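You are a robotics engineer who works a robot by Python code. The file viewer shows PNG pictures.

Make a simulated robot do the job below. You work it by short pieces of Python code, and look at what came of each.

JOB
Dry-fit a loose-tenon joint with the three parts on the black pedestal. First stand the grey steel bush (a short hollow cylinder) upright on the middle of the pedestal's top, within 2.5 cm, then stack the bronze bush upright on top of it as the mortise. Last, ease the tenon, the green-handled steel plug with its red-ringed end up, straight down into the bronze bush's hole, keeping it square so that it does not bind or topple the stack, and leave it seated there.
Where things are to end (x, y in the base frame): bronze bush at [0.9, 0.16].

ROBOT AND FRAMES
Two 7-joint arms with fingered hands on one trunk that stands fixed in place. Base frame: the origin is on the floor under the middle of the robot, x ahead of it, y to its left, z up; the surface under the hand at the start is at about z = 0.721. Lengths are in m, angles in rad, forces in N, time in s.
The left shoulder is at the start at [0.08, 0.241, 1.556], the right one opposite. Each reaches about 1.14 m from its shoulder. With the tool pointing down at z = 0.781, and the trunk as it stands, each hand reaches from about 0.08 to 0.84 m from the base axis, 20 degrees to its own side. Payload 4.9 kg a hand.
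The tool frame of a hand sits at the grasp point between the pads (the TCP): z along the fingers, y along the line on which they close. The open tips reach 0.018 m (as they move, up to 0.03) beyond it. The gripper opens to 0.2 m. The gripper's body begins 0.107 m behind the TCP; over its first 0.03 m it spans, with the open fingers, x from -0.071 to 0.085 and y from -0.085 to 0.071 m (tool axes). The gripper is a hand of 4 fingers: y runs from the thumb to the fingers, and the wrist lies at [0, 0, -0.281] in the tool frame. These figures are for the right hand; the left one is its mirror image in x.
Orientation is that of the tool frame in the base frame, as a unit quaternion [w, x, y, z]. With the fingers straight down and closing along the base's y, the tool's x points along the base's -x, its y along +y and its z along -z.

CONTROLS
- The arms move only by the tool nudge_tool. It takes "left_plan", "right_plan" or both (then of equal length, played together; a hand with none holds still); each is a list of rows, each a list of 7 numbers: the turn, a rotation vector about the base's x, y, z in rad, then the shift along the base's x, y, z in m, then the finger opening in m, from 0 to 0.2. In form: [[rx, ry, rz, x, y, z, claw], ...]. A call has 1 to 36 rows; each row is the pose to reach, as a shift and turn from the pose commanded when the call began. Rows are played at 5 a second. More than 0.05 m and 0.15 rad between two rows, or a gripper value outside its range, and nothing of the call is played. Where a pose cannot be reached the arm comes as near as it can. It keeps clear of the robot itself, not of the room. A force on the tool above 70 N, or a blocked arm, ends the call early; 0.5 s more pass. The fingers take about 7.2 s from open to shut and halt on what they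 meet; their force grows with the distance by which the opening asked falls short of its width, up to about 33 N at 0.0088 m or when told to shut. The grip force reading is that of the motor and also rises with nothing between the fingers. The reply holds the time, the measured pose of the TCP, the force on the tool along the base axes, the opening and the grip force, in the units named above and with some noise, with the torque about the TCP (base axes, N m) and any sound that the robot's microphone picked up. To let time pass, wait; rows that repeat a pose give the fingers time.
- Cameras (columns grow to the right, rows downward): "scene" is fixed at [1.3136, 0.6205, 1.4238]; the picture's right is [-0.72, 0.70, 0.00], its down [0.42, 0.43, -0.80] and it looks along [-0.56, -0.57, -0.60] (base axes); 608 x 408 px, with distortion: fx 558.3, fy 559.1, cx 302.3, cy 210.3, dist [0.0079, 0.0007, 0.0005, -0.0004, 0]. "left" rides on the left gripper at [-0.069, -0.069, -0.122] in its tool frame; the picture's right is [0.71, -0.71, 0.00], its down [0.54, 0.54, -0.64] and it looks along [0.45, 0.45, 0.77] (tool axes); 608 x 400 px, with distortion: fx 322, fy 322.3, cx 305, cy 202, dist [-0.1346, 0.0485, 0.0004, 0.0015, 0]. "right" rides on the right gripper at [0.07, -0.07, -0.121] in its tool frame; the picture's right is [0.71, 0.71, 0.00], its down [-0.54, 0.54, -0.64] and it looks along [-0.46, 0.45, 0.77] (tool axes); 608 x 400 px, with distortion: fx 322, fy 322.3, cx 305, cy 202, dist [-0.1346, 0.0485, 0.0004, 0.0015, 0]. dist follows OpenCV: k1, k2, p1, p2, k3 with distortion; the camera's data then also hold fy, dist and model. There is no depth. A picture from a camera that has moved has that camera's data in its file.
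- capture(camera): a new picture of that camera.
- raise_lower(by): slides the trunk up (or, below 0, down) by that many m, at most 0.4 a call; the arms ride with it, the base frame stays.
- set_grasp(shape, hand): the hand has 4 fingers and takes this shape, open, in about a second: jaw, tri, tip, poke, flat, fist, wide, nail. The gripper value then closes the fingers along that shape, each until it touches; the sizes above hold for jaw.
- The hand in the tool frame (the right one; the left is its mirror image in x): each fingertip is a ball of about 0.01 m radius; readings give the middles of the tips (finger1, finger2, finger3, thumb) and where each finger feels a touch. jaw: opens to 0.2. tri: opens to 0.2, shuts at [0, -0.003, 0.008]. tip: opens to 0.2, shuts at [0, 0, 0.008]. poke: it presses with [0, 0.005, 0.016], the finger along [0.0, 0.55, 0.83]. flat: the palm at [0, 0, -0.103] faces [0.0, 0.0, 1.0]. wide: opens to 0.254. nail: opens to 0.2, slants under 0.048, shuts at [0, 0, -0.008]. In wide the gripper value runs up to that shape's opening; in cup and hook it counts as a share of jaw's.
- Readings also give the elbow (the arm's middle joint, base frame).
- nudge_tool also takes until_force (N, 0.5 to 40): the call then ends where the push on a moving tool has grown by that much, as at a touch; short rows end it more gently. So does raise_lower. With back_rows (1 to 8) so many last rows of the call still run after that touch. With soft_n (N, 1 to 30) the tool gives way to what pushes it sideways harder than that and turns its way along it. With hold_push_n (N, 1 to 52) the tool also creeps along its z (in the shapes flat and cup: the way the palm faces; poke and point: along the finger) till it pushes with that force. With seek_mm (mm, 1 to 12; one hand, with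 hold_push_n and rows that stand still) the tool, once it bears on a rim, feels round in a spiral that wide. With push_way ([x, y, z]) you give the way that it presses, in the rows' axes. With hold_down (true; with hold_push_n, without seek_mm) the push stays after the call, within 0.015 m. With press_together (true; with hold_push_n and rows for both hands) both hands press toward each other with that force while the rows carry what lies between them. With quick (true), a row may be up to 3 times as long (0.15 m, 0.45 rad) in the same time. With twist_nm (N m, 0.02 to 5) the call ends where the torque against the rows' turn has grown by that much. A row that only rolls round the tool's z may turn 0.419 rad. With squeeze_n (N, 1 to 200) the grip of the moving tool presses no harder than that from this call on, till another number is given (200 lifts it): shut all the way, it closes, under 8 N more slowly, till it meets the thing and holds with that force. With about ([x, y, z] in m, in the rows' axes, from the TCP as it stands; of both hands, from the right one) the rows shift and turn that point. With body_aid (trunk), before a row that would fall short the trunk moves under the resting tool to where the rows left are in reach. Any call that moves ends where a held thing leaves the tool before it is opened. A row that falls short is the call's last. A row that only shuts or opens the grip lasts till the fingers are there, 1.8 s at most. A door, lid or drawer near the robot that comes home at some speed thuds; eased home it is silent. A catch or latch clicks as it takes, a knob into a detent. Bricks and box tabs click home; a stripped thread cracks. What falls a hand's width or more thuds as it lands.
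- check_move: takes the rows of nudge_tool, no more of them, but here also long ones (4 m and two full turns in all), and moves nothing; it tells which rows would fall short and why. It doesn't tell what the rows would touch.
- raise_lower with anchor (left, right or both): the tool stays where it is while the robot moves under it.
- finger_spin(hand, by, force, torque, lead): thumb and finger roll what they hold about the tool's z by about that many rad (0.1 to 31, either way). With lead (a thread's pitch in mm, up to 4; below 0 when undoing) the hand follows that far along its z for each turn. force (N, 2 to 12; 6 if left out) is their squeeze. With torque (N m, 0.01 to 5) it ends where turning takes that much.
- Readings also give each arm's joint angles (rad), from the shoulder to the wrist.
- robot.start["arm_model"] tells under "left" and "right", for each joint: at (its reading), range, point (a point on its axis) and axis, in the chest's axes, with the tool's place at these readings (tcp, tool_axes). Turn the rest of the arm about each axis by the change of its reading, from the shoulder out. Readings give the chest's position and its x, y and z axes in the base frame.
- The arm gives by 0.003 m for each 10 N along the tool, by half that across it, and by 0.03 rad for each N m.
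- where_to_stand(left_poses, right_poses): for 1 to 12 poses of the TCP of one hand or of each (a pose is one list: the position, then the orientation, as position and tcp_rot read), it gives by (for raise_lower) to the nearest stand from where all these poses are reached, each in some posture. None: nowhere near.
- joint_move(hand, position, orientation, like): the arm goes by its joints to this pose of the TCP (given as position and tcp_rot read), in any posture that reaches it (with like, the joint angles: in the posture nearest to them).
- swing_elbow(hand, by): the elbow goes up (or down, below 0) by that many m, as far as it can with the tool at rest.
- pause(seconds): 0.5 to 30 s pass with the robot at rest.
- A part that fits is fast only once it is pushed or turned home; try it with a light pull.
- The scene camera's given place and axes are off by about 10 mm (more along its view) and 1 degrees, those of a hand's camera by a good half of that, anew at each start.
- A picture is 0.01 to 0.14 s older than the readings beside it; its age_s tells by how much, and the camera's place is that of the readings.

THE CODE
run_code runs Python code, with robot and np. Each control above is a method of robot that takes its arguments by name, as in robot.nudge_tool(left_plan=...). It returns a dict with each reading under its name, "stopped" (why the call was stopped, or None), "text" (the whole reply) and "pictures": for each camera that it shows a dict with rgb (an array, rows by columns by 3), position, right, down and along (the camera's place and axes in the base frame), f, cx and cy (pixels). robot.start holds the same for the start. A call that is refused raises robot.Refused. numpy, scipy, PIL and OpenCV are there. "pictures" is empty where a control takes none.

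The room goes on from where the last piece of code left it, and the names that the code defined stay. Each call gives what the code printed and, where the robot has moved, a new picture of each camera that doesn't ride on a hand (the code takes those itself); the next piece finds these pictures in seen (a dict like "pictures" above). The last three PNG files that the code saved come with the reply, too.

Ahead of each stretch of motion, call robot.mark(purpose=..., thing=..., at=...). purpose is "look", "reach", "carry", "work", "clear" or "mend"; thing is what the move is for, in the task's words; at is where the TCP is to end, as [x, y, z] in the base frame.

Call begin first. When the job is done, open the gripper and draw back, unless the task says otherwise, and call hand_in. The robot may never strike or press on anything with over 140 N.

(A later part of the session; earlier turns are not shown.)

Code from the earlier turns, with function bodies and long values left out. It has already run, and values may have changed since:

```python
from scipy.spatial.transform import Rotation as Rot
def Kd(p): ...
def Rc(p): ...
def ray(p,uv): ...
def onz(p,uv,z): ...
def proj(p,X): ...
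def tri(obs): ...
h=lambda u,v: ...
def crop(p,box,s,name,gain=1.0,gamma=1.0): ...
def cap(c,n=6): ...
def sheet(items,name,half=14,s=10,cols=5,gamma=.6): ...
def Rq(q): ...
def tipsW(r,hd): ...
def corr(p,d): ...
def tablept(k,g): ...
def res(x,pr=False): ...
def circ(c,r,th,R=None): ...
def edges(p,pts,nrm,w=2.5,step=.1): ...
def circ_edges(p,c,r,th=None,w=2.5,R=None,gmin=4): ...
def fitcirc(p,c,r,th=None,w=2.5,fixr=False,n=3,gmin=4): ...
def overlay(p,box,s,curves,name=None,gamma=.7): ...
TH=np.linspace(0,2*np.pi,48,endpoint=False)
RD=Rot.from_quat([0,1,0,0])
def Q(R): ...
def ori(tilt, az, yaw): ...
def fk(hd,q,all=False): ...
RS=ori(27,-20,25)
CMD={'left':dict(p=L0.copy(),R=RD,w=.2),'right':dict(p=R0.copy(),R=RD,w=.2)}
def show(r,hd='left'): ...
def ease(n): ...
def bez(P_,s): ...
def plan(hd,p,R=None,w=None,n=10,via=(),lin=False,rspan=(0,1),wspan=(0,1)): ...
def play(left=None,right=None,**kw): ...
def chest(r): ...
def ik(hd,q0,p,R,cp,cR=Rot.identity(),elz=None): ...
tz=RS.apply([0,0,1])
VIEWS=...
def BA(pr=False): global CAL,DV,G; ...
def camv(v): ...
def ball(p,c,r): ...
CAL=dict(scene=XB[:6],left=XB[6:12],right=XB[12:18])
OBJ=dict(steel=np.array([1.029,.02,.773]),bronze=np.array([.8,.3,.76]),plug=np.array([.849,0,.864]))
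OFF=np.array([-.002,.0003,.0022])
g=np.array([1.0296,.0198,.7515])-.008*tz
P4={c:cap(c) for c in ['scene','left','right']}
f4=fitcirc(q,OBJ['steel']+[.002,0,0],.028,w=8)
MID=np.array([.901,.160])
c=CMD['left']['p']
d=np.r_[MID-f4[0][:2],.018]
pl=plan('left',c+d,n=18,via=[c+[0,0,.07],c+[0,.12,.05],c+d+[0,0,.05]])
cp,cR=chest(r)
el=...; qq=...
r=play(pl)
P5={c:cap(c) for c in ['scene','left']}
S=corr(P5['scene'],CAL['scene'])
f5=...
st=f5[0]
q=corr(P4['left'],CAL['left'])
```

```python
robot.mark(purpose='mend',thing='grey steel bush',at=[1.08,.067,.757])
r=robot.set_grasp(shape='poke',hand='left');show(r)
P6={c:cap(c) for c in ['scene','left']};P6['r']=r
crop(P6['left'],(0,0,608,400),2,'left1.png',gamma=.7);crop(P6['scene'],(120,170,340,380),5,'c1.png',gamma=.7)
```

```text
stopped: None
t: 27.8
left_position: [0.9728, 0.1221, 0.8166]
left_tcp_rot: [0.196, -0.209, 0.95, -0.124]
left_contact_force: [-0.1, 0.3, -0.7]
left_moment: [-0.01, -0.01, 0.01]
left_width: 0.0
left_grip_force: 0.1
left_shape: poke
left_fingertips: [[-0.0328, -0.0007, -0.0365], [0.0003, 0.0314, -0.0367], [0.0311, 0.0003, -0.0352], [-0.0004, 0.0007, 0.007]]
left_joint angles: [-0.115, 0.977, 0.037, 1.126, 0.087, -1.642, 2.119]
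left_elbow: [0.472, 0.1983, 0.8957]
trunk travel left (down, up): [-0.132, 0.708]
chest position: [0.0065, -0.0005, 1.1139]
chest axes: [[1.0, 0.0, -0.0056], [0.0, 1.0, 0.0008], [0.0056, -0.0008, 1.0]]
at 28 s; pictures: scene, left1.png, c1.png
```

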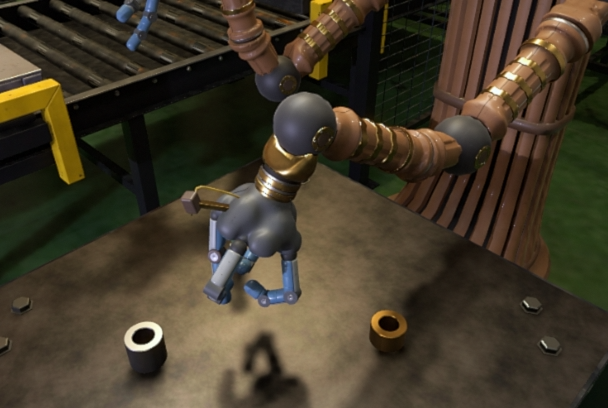

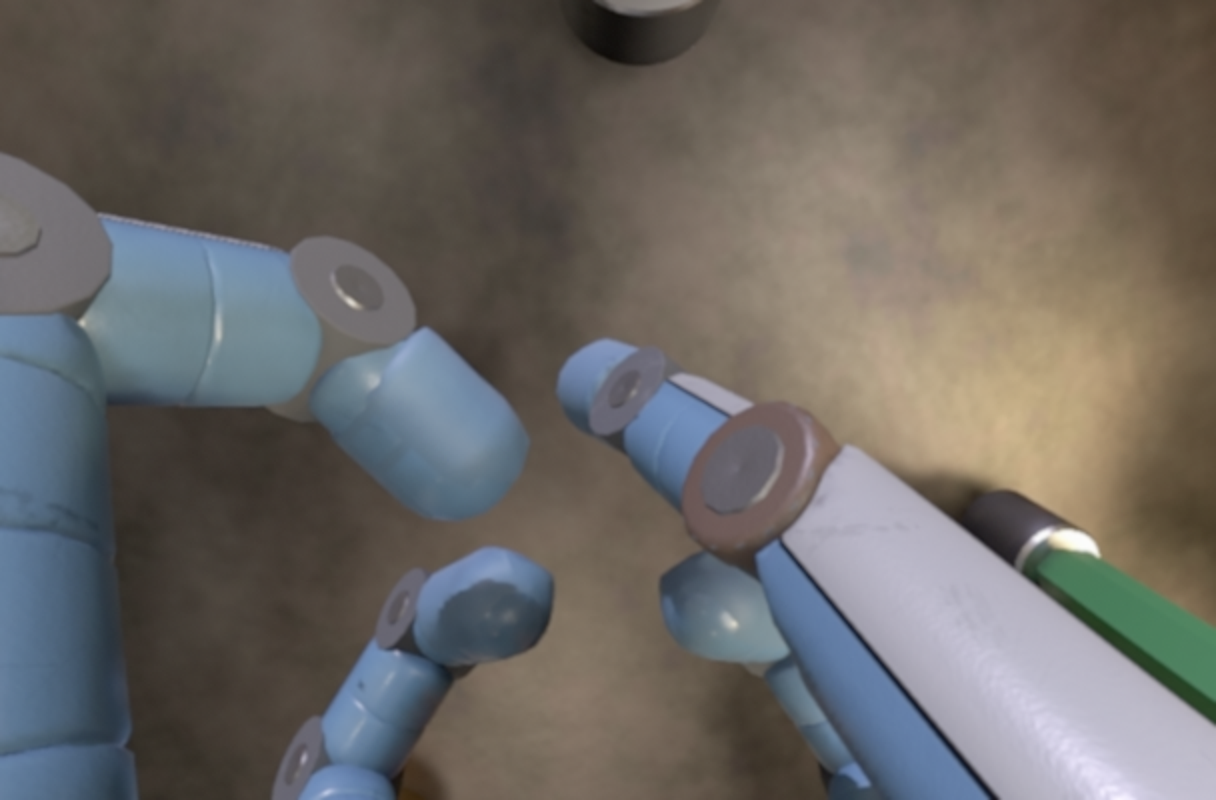

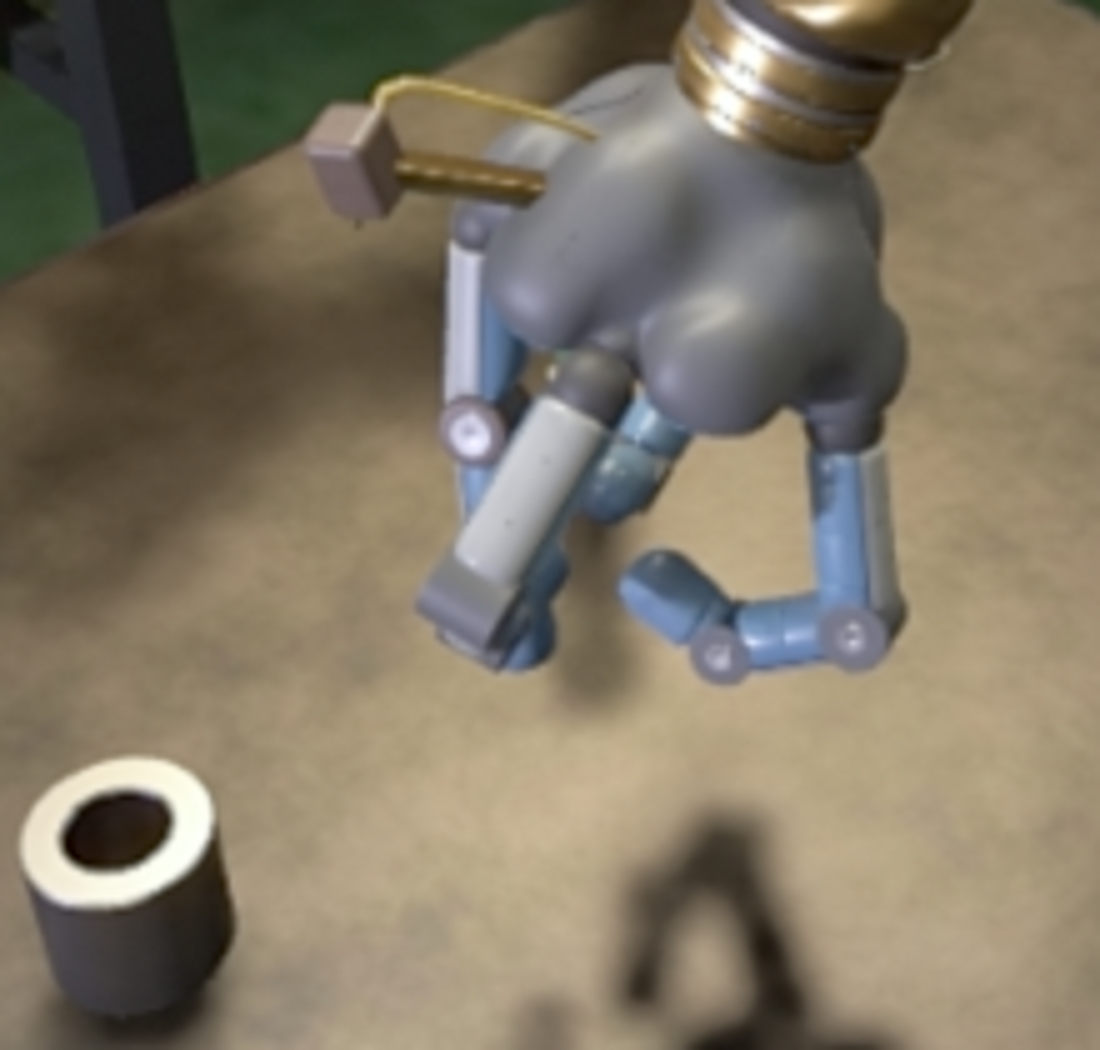

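```python
def sync(r,hd='left'):
    CMD[hd].update(w=r[hd+'_width'])
S=corr(P6['scene'],CAL['scene']);Rt=Rq(r['left_tcp_rot']);pt=np.array(r['left_position'])
KN=[]
for uv in [(290,297),(263.5,300.6)]:
    o=Rt.inv().apply(S['position']-pt);v=Rt.inv().apply(ray(S,uv));X=o+v*(-.011-o[0])/v[0];print(X);KN.append(X*[0,1,1])
KN=np.array(KN+[[0,.0314,-.0367]]);KN=np.r_[KN,KN[:,[1,0,2]],KN[:,[1,0,2]]*[-1,1,1]]
TT=np.array([-.0002,.0003,.0075])
RP=ori(38,-10,66)
print('finger dir',RP.apply([0,.55,.83]));print(RP.apply(KN-TT))
st=np.array([1.0855,.0665,.7729])
tgt=np.r_[st[:2],.800]-RP.apply(TT)
CMD['left']['w']=0.
OFF=np.array([-.001,.0003,.001])
c=CMD['left']['p']
pl=plan('left',tgt-OFF,RP,0.,n=13,via=[c+[.03,-.01,.03],tgt+[0,0,.045]],rspan=(0,.85))
ck=robot.check_move(left_plan=pl+[list(np.array(pl[-1])+[0,0,0,0.002,0,-.045,0])]);print(ck['text'])
cp,cR=chest(r);qq=r['left_joint angles'];md=[]
for row in pl:
    Rr=Rot.from_rotvec(row[:3])*CMD['left']['R'];qq,e,el=ik('left',qq,c+row[3:6],Rr,cp,cR)
    W=Rr.apply(np.r_[KN,[TT]])+c+row[3:6]
    md.append(np.hypot(np.maximum(np.hypot(*(W-st)[:,:2].T)-.028,0),np.maximum(W[:,2]-st[2],0)).min())
print(qq,el,np.array(md))
if 'every row is in reach' in ck['text'] and min(md)>.02:
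    robot.mark(purpose='mend',thing='grey steel bush',at=[float(v) for v in tgt-[0,0,.042]])
    r=play(pl)
    P7={c:cap(c) for c in ['scene','left','right']};P7['r']=r
    crop(P7['left'],(0,0,608,400),2,'left1.png',gamma=.7);crop(P7['scene'],(70,190,290,400),5,'c1.png',gamma=.7);crop(P7['right'],(468,80,608,260),6,'c2.png',gamma=.6)
```

```text
[-0.011   0.088  -0.0582]
[-0.011   0.0567 -0.0314]
finger dir [ 0.1122  0.1153 -0.9826]
[[-0.1023  0.0394 -0.0006]
 [-0.0638  0.0249 -0.0031]
 [-0.049   0.0161  0.0162]
 [-0.0711 -0.0744  0.0388]
 [-0.0437 -0.0484  0.0224]
 [-0.0378 -0.0245  0.0303]
 [-0.0084  0.0879  0.0651]
 [-0.0033  0.0562  0.0393]
 [-0.0155  0.0334  0.0397]]
every row is in reach
left fingertips at the last pose, as now bent (base frame): [[1.074, 0.101, 0.793], [1.04, 0.082, 0.769], [1.052, 0.042, 0.782], [1.088, 0.066, 0.753]]
[-0.212   1.1881  0.1475  0.5926 -0.1069 -1.1095  2.8467] [0.5034 0.1552 0.9839] [0.1002 0.0973 0.0922 0.0852 0.0772 0.0692 0.0625 0.0574 0.0516 0.0431 0.0343 0.0282 0.0261]
stopped: None
t: 31.4
left_position: [1.0806, 0.0656, 0.8024]
left_tcp_rot: [0.239, -0.515, 0.793, -0.221]
left_contact_force: [-0.9, -0.6, 0.0]
left_moment: [0.01, 0.0, -0.02]
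left_width: 0.0
left_grip_force: 0.0
left_shape: poke
left_fingertips: [[-0.0336, 0.0009, -0.0382], [-0.0001, 0.0334, -0.0389], [0.0341, 0.0, -0.0393], [-0.0005, 0.0003, 0.0077]]
left_joint angles: [-0.223, 1.159, 0.162, 0.654, -0.119, -1.138, 2.84]
left_elbow: [0.4956, 0.1522, 0.9746]
left joints allow a turn about the tool's z of: [6.283, -0.175]
trunk travel left (down, up): [-0.132, 0.708]
chest position: [0.0067, -0.0008, 1.1139]
chest axes: [[1.0, 0.0, -0.0059], [0.0, 1.0, 0.0011], [0.0059, -0.0011, 1.0]]
at 31 s; pictures: scene, left1.png, c1.png, c2.png
```

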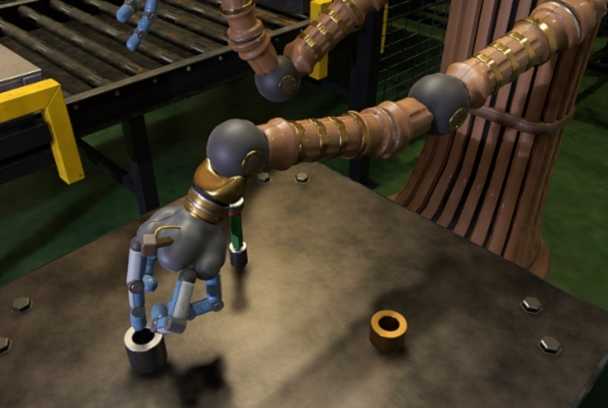

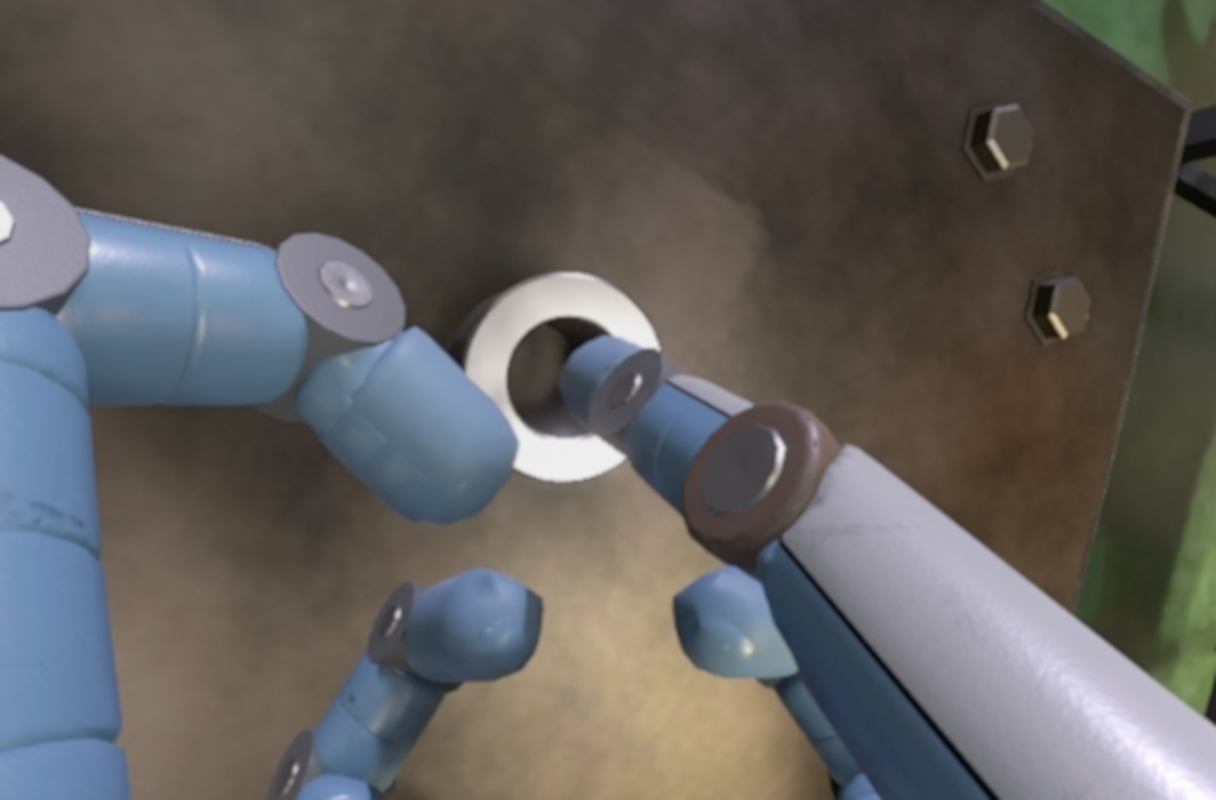

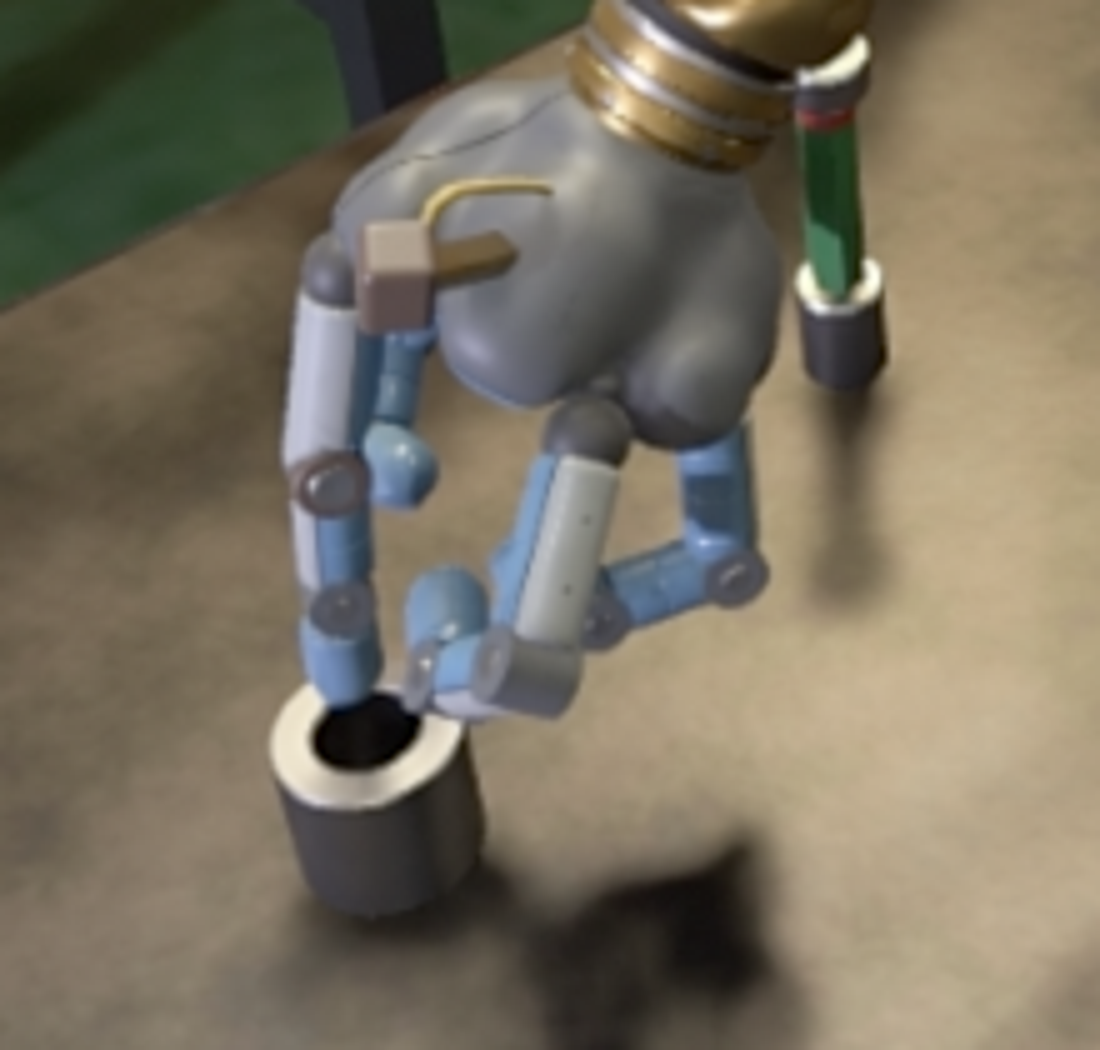

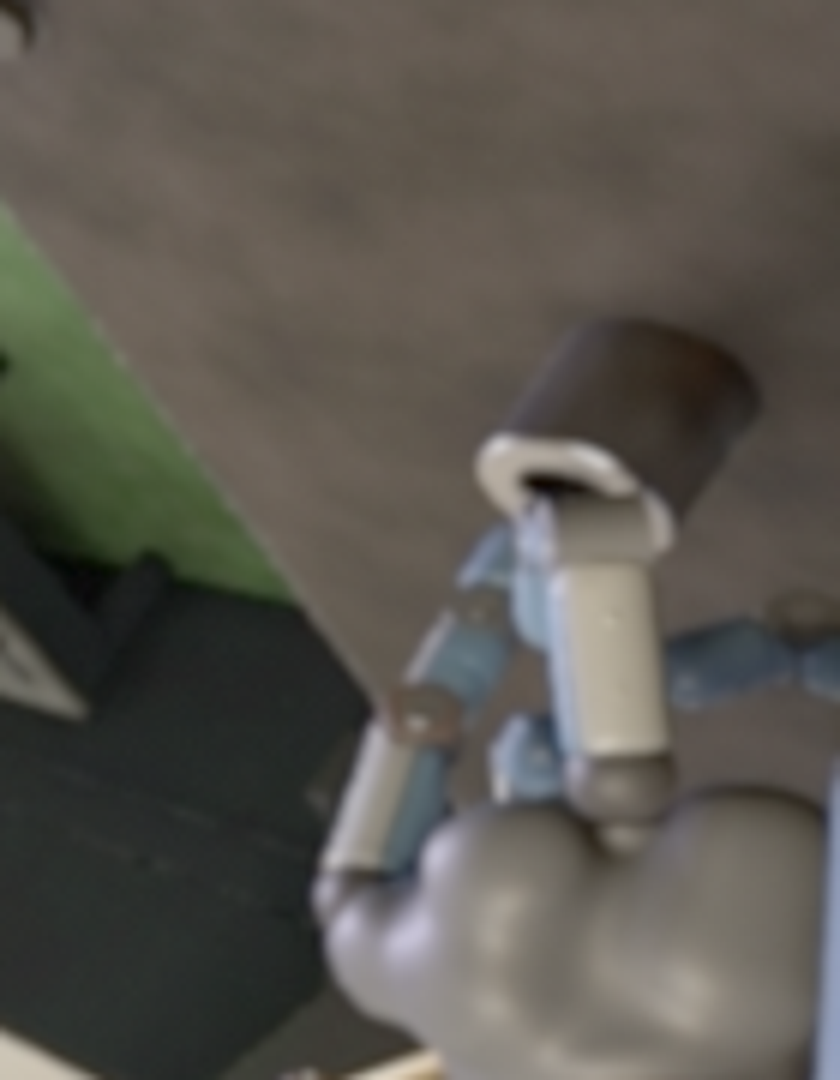

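```python
q=corr(P7['left'],CAL['left']);f7=fitcirc(q,st,.0278,w=5,fixr=True);print(f7)
tipn=np.array(r['left_position'])+Rq(r['left_tcp_rot']).apply(TT);print(tipn)
c=CMD['left']['p'];d=np.r_[(st[:2]+f7[0][:2])/2+[.0005,.001],.7555]-tipn;print(d)
robot.mark(purpose='mend',thing='grey steel bush',at=[float(v) for v in c+d])
r=play(plan('left',c+d,n=7,via=[c+d*[1,1,.2]]),until_force=5)
if not r['stopped']:
    tipc=CMD['left']['p']+RP.apply(TT)
    u=np.r_[MID-st[:2],0];u/=np.linalg.norm(u)
    RP2=ori(32,-10,66)
    robot.mark(purpose='carry',thing='grey steel bush',at=[.893,.163,.762])
    r=play(plan('left',tipc+u*.03-RP2.apply(TT),RP2,n=8),until_force=15)
P8={c:cap(c) for c in ['scene','left','right']};P8['r']=r
crop(P8['left'],(0,0,608,400),2,'left1.png',gamma=.7);crop(P8['scene'],(70,190,290,400),5,'c1.png',gamma=.7);crop(P8['right'],(468,80,608,260),6,'c2.png',gamma=.6)
```

```text
(array([1.084 , 0.0688, 0.7729]), 0.0278, np.float64(0.00031388206910014024), 51)
[1.085  0.0651 0.7963]
[ 0.0003  0.0035 -0.0408]
stopped: None
t: 33.6
left_position: [1.0857, 0.0697, 0.7629]
left_tcp_rot: [0.239, -0.515, 0.793, -0.221]
left_contact_force: [-0.4, 0.5, 0.8]
left_moment: [-0.03, -0.02, -0.02]
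left_width: 0.0
left_grip_force: 0.0
left_shape: poke
left_fingertips: [[-0.0336, 0.0009, -0.0382], [-0.0001, 0.0334, -0.0389], [0.0341, 0.0, -0.0393], [-0.0005, 0.0003, 0.0077]]
left_joint angles: [-0.213, 1.155, 0.168, 0.565, -0.119, -1.044, 2.836]
left_elbow: [0.4986, 0.1589, 0.9718]
left joints allow a turn about the tool's z of: [6.109, -0.175]
trunk travel left (down, up): [-0.132, 0.708]
chest position: [0.0068, -0.0008, 1.1139]
chest axes: [[1.0, 0.0, -0.0059], [0.0, 1.0, 0.0011], [0.0059, -0.0011, 1.0]]

stopped: None
t: 35.6
left_position: [1.057, 0.0831, 0.7631]
left_tcp_rot: [0.204, -0.522, 0.806, -0.189]
left_contact_force: [1.3, -0.5, 0.5]
left_moment: [-0.03, -0.01, -0.03]
left_width: 0.0
left_grip_force: 0.1
left_shape: poke
left_fingertips: [[-0.0336, 0.0009, -0.0382], [-0.0001, 0.0334, -0.0389], [0.0341, 0.0, -0.0393], [-0.0005, 0.0003, 0.0077]]
left_touch: [-, -, -, [0.0003, 0.0048, -0.0005]]
left_joint angles: [-0.213, 1.121, 0.175, 0.675, -0.117, -1.218, 2.819]
left_elbow: [0.4935, 0.1584, 0.9583]
left joints allow a turn about the tool's z of: [6.109, -0.175]
trunk travel left (down, up): [-0.132, 0.708]
chest position: [0.0068, -0.0009, 1.1139]
chest axes: [[1.0, 0.0, -0.006], [0.0, 1.0, 0.0012], [0.006, -0.0012, 1.0]]
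at 36 s; pictures: scene, left1.png, c1.png, c2.png
```

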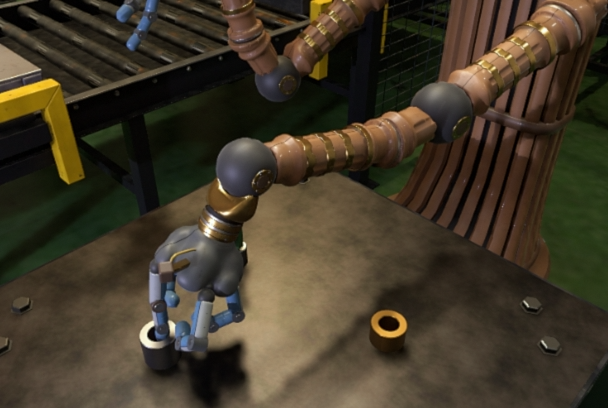

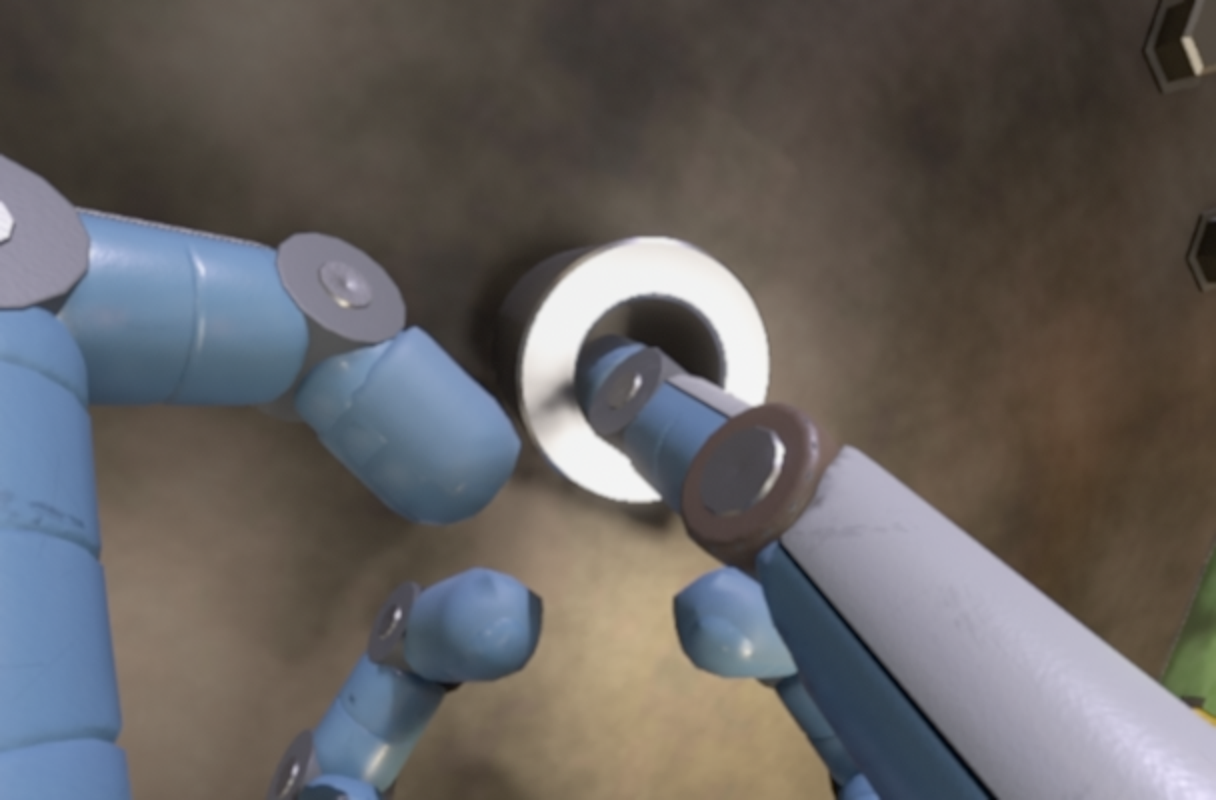

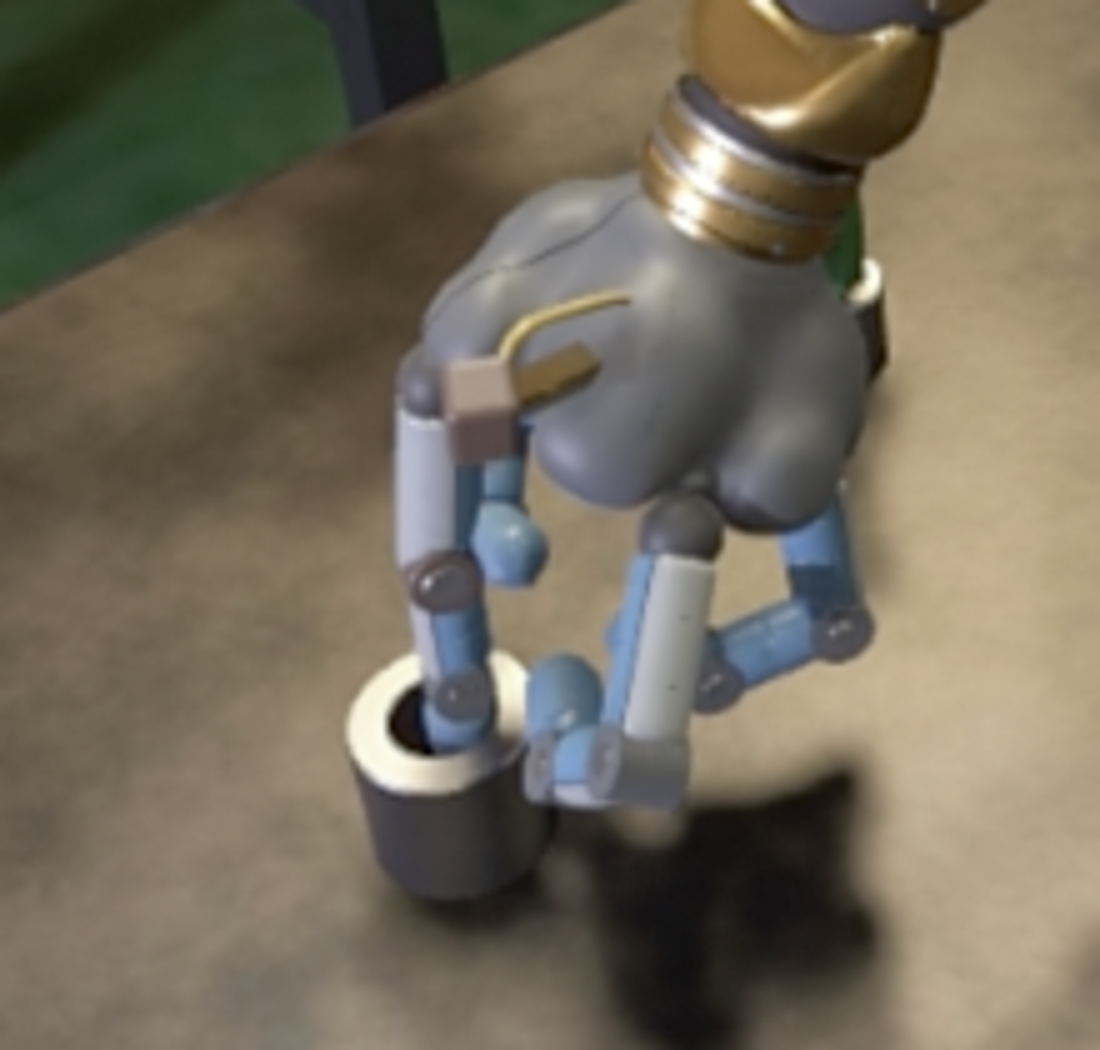

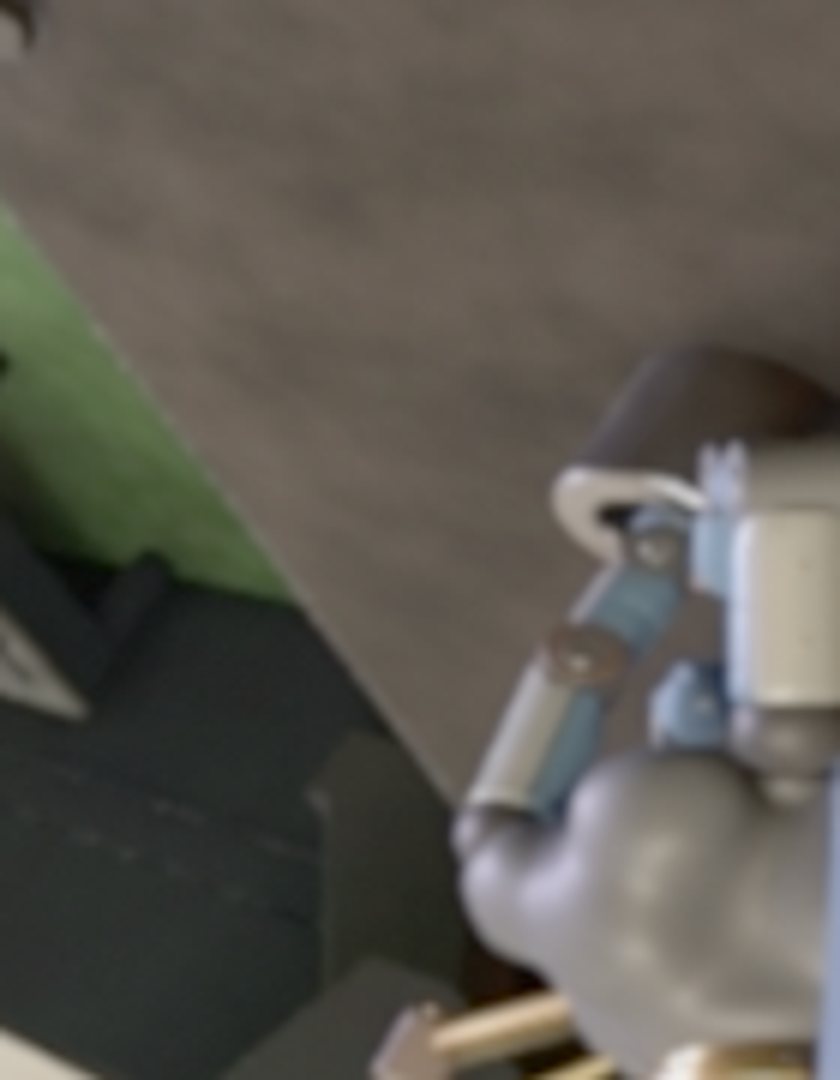

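```python
q=corr(P8['left'],CAL['left']);f8=fitcirc(q,onz(q,h(650,368),.7729),.0278,w=6,fixr=True);print(f8)
MID=np.array([.900,.160])
tipc=CMD['left']['p']+RP2.apply(TT);RP3=ori(28,-10,66)
tgt=tipc+np.r_[MID-f8[0][:2],0]-RP3.apply(TT)
robot.mark(purpose='carry',thing='grey steel bush',at=[float(v) for v in tgt])
r=play(plan('left',tgt,RP3,n=22))
P9={c:cap(c) for c in ['scene','left']};P9['r']=r
crop(P9['left'],(0,0,608,400),2,'left1.png',gamma=.7);crop(P9['scene'],(180,170,400,380),5,'c1.png',gamma=.7)
q=corr(P9['left'],CAL['left']);print(fitcirc(q,[.9,.16,.7729],.0278,w=8,fixr=True))
```

```text
(array([1.0644, 0.08  , 0.7729]), 0.0278, np.float64(0.0002582080945033767), 59)
stopped: None
t: 40.2
left_position: [0.8927, 0.1627, 0.764]
left_tcp_rot: [0.177, -0.528, 0.814, -0.167]
left_contact_force: [1.0, -0.2, -0.7]
left_moment: [0.0, 0.0, 0.0]
left_width: 0.0
left_grip_force: 0.0
left_shape: poke
left_fingertips: [[-0.0336, 0.0009, -0.0382], [-0.0001, 0.0334, -0.0389], [0.0341, 0.0, -0.0393], [-0.0005, 0.0003, 0.0077]]
left_touch: [-, -, -, [-0.001, 0.0062, 0.0037]]
left_joint angles: [-0.215, 0.719, 0.206, 1.503, -0.061, -1.717, 2.721]
left_elbow: [0.4008, 0.1801, 0.801]
left joints allow a turn about the tool's z of: [6.283, -1.047]
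trunk travel left (down, up): [-0.132, 0.708]
chest position: [0.0062, -0.0006, 1.1137]
chest axes: [[1.0, 0.0, -0.0054], [0.0, 1.0, 0.0009], [0.0054, -0.0009, 1.0]]

(array([0.9015, 0.1596, 0.7729]), 0.0278, np.float64(0.00010506321661767244), 50)
at 40 s; pictures: scene, left1.png, c1.png
```

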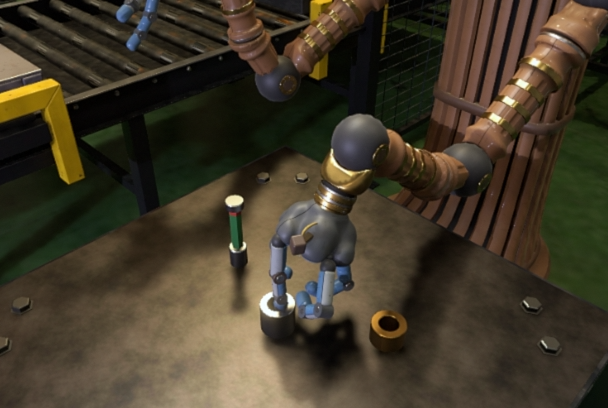

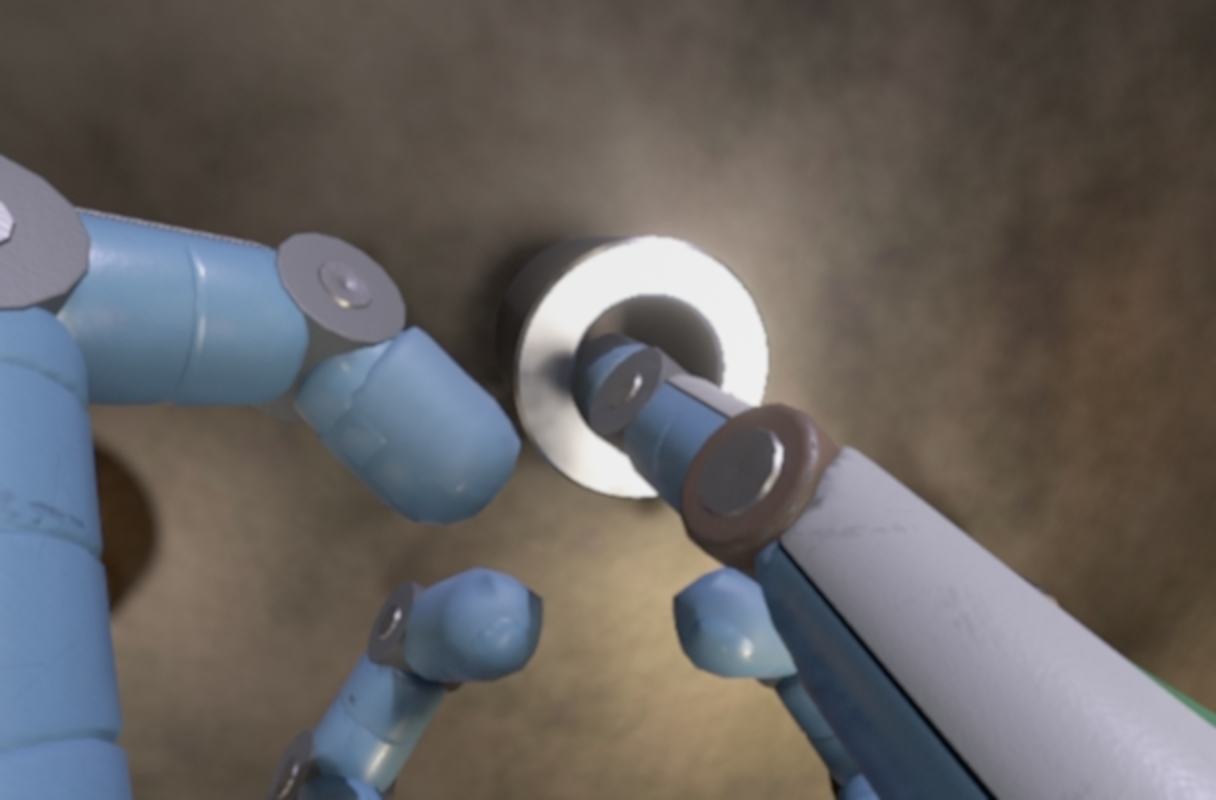

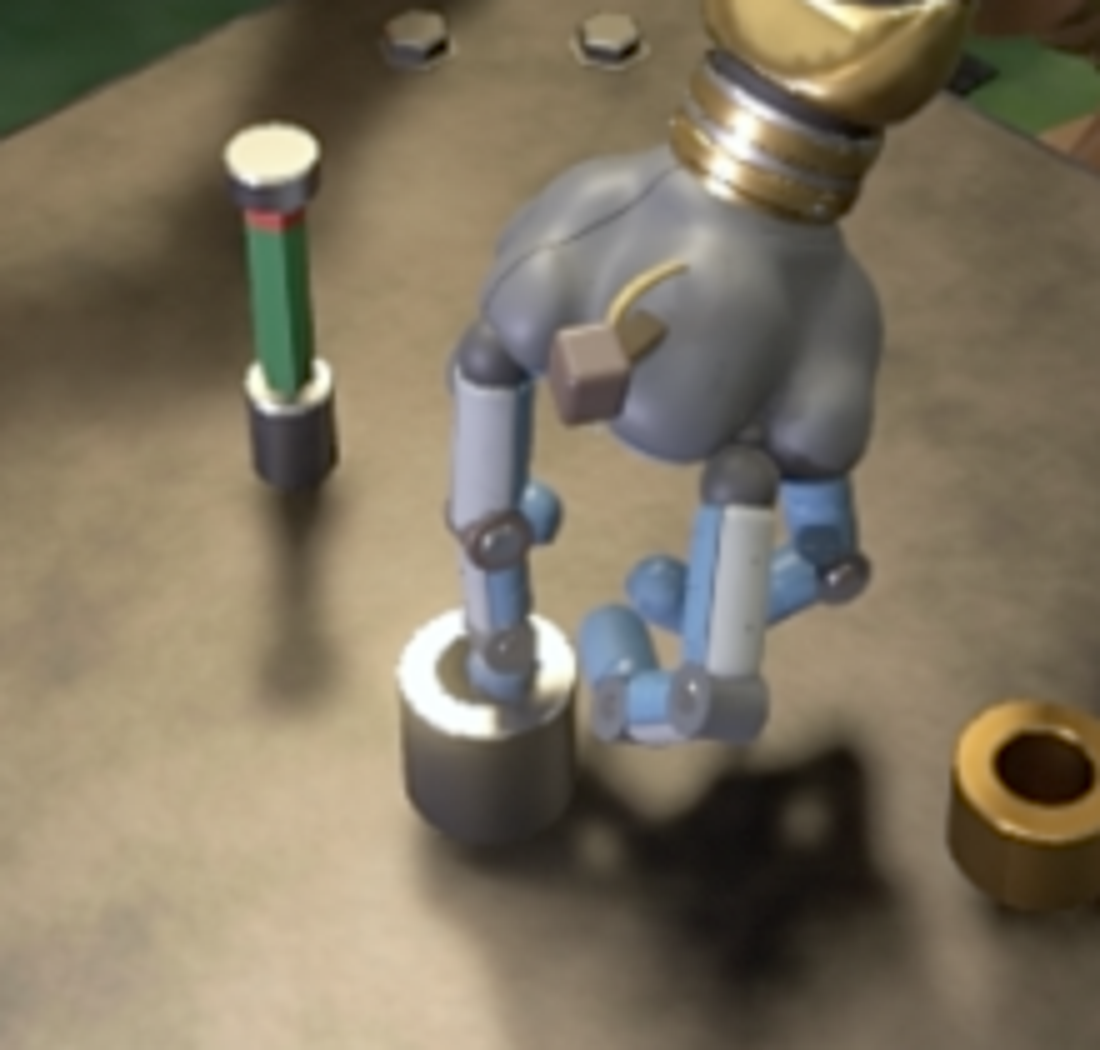

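```python
cp,cR=chest(r)
for up in [.15,.165,.18]:
    print(up)
    for nm,p in dict(pre=[.8,.3,.81],br=[.8,.3,.745],st=[.9015,.16,.795],plug=[.849,0,.84],pl2=[.849,0,.95],ins=[.9015,.16,.95]).items():
        qq,e,el=ik('left',[0,.8,0,1,0,-1.8,1.9],np.array(p),ori(0,0,25),cp+[0,0,up],cR);print(' ',nm,qq,round(e,4),el)
robot.mark(purpose='clear',thing='grey steel bush',at=[.893,.163,.929])
r=robot.raise_lower(by=.165);show(r)
if not r['stopped']:
    robot.mark(purpose='reach',thing='bronze bush',at=[.8,.3,.745])
    r=robot.set_grasp(shape='jaw',hand='left');show(r)
P10={c:cap(c) for c in ['scene','left']};P10['r']=r
crop(P10['left'],(0,0,608,400),2,'left1.png',gamma=.7)
```

```text
0.15
  pre [ 0.0688  0.7294  0.0251  1.2712 -0.0166 -1.9979  1.9127] 0.0 [0.4089 0.2637 0.9573]
  br [ 0.0685  0.6855  0.0263  1.1878 -0.0157 -1.8707  1.9136] 0.0 [0.3952 0.2627 0.9433]
  st [-0.1018  1.0547  0.016   0.6126 -0.0128 -1.6646  2.0997] 0.0 [0.4885 0.1989 1.0782]
  plug [-0.3048  0.9856  0.0054  0.8583 -0.004  -1.841   2.3079] 0.0 [0.4586 0.1213 1.0504]
  pl2 [-0.3045  1.0822  0.0045  0.9386 -0.0037 -2.018   2.3079] 0.0 [0.4765 0.1157 1.0895]
  ins [-0.1022  1.1492  0.0145  0.8003 -0.013  -1.9467  2.0986] 0.0 [0.5041 0.197  1.1176]
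0.165
  pre [ 0.0687  0.7176  0.0254  1.2546 -0.0164 -1.9696  1.9129] 0.0 [0.4053 0.2634 0.9685]
  br [ 0.0685  0.6782  0.0265  1.164  -0.0156 -1.8396  1.9138] 0.0 [0.3928 0.2625 0.9559]
  st [-0.1015  1.0568  0.0161  0.5722 -0.0129 -1.6263  2.0999] 0.0 [0.4889 0.199  1.0941]
  plug [-0.3049  0.9771  0.0055  0.8384 -0.004  -1.8126  2.3079] 0.0 [0.4568 0.1219 1.062 ]
  pl2 [-0.3046  1.0659  0.0046  0.9338 -0.0038 -1.9968  2.3079] 0.0 [0.4737 0.1166 1.0978]
  ins [-0.1023  1.1338  0.0147  0.7945 -0.013  -1.9255  2.0986] 0.0 [0.5018 0.1972 1.1261]
0.18
  pre [ 0.0686  0.7068  0.0257  1.2364 -0.0162 -1.9407  1.9131] 0.0 [0.4019 0.2631 0.98  ]
  br [ 0.0686  0.672   0.0267  1.1384 -0.0154 -1.8077  1.914 ] 0.0 [0.3908 0.2624 0.969 ]
  st [-0.1012  1.0631  0.0161  0.5235 -0.0129 -1.5839  2.1002] 0.0 [0.4901 0.199  1.1117]
  plug [-0.3049  0.9699  0.0056  0.8159 -0.0041 -1.783   2.3079] 0.0 [0.4554 0.1223 1.0742]
  pl2 [-0.3047  1.0505  0.0048  0.9271 -0.0038 -1.9748  2.3079] 0.0 [0.471  0.1174 1.1065]
  ins [-0.1023  1.1195  0.0149  0.7865 -0.013  -1.9032  2.0987] 0.0 [0.4996 0.1975 1.1351]
stopped: None
t: 42.8
left_position: [0.8922, 0.1638, 0.9283]
left_tcp_rot: [0.177, -0.528, 0.814, -0.166]
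left_contact_force: [0.3, -0.8, -0.6]
left_moment: [0.0, -0.03, -0.01]
left_width: 0.0
left_grip_force: 0.1
left_shape: poke
left_fingertips: [[-0.0336, 0.0009, -0.0382], [-0.0001, 0.0334, -0.0389], [0.0341, 0.0, -0.0393], [-0.0005, 0.0003, 0.0077]]
left_joint angles: [-0.202, 0.716, 0.188, 1.504, -0.052, -1.719, 2.73]
left_elbow: [0.3995, 0.184, 0.9664]
trunk travel left (down, up): [-0.297, 0.543]
chest position: [0.0067, 0.0002, 1.2785]
chest axes: [[1.0, 0.0, -0.0055], [0.0, 1.0, 0.0009], [0.0055, -0.0009, 1.0]]

stopped: None
t: 43.7
left_position: [0.891, 0.1638, 0.9294]
left_tcp_rot: [0.177, -0.528, 0.814, -0.167]
left_contact_force: [0.4, 1.0, 0.7]
left_moment: [0.0, -0.01, -0.01]
left_width: 0.1874
left_grip_force: 0.1
left_shape: jaw
left_fingertips: [[-0.1084, 0.0006, 0.008], [-0.0001, 0.1082, 0.0081], [0.108, 0.0005, 0.0082], [0.0003, -0.1047, 0.01]]
left_joint angles: [-0.202, 0.716, 0.188, 1.504, -0.052, -1.719, 2.73]
left_elbow: [0.3995, 0.184, 0.9664]
trunk travel left (down, up): [-0.297, 0.543]
chest position: [0.0064, 0.0002, 1.2786]
chest axes: [[1.0, 0.0, -0.0052], [0.0, 1.0, 0.0008], [0.0052, -0.0008, 1.0]]
at 44 s; pictures: scene, left1.png
```

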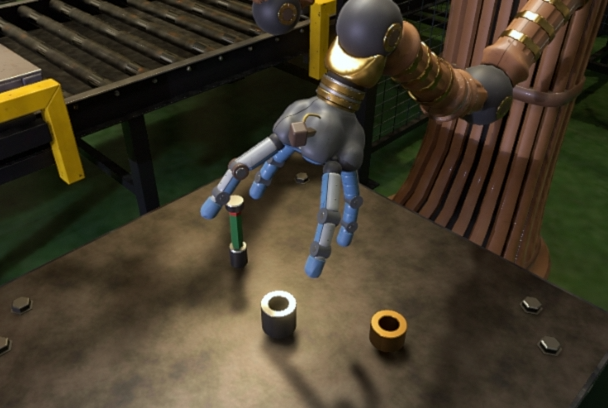

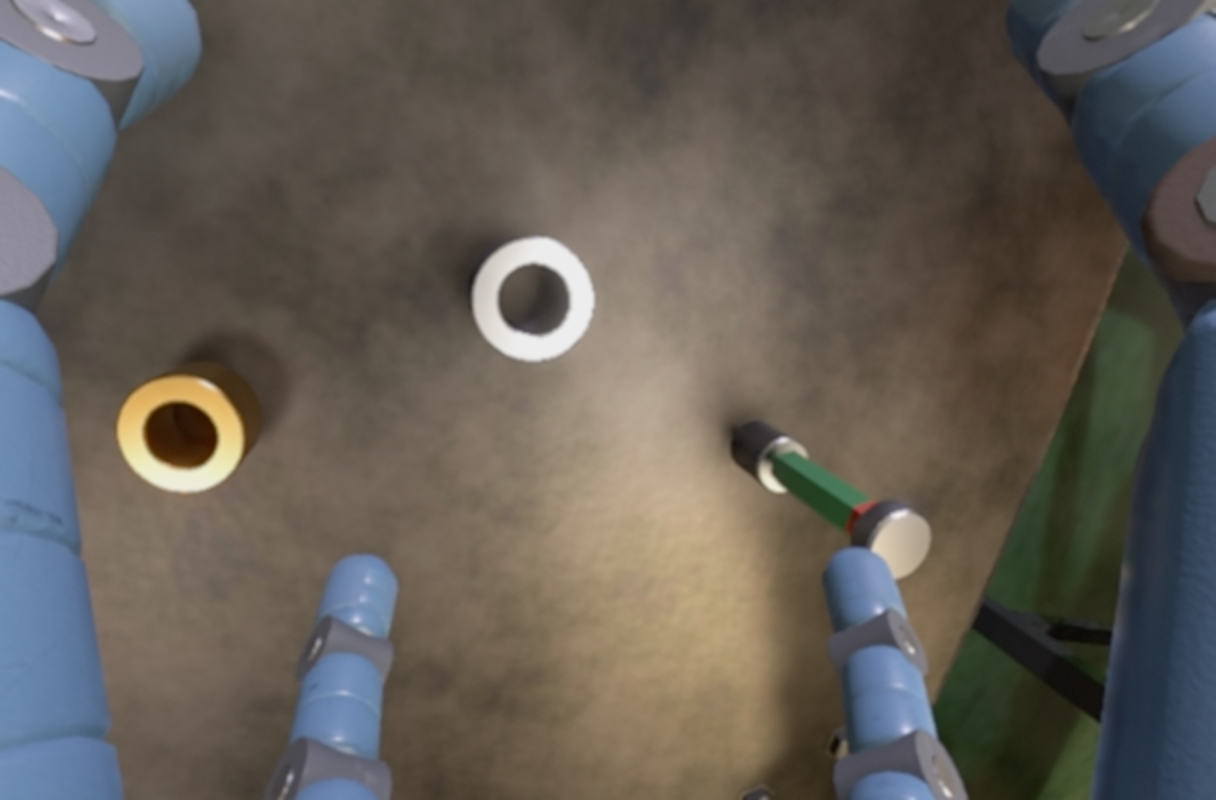

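```python
CMD['left'].update(p=CMD['left']['p']+[0,0,.165],w=.2)
print(CMD['left']['p'])
tgt=np.array([.8003,.2998,.795])
pl=plan('left',tgt,RD,.082,n=20,via=[tgt+[0,0,.05]])
ck=robot.check_move(left_plan=pl);print(ck['text'])
if 'every row is in reach' in ck['text']:
    robot.mark(purpose='reach',thing='bronze bush',at=[.8,.3,.746])
    r=play(pl)
    P11={c:cap(c) for c in ['scene','left']};P11['r']=r
    crop(P11['left'],(0,0,608,400),2,'left1.png',gamma=.7)
    crop(P10['left'],(355,200,475,300),10,'c1.png',gamma=.6)
```

```text
[0.8923 0.1636 0.9299]
every row is in reach
left fingertips at the last pose, as now bent (base frame): [[0.909, 0.3, 0.786], [0.8, 0.41, 0.786], [0.691, 0.3, 0.786], [0.8, 0.19, 0.786]]
stopped: None
t: 49.0
left_position: [0.8017, 0.2988, 0.7955]
left_tcp_rot: [-0.001, -0.001, 1.0, -0.003]
left_contact_force: [0.2, -0.4, -0.4]
left_moment: [-0.02, 0.02, 0.01]
left_width: 0.0825
left_grip_force: 0.1
left_shape: jaw
left_fingertips: [[-0.0493, -0.0001, 0.0082], [0.0004, 0.0499, 0.0086], [0.0503, -0.0002, 0.0074], [0.0002, -0.0509, 0.008]]
left_joint angles: [0.124, 0.7, -0.066, 1.255, 0.052, -1.95, 1.52]
left_elbow: [0.3972, 0.2769, 0.9641]
left joints allow a turn about the tool's z of: [5.061, -1.92]
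trunk travel left (down, up): [-0.297, 0.543]
chest position: [0.0069, -0.0005, 1.279]
chest axes: [[1.0, 0.0, -0.0053], [0.0, 1.0, 0.0003], [0.0053, -0.0003, 1.0]]
at 49 s; pictures: scene, left1.png, c1.png
```

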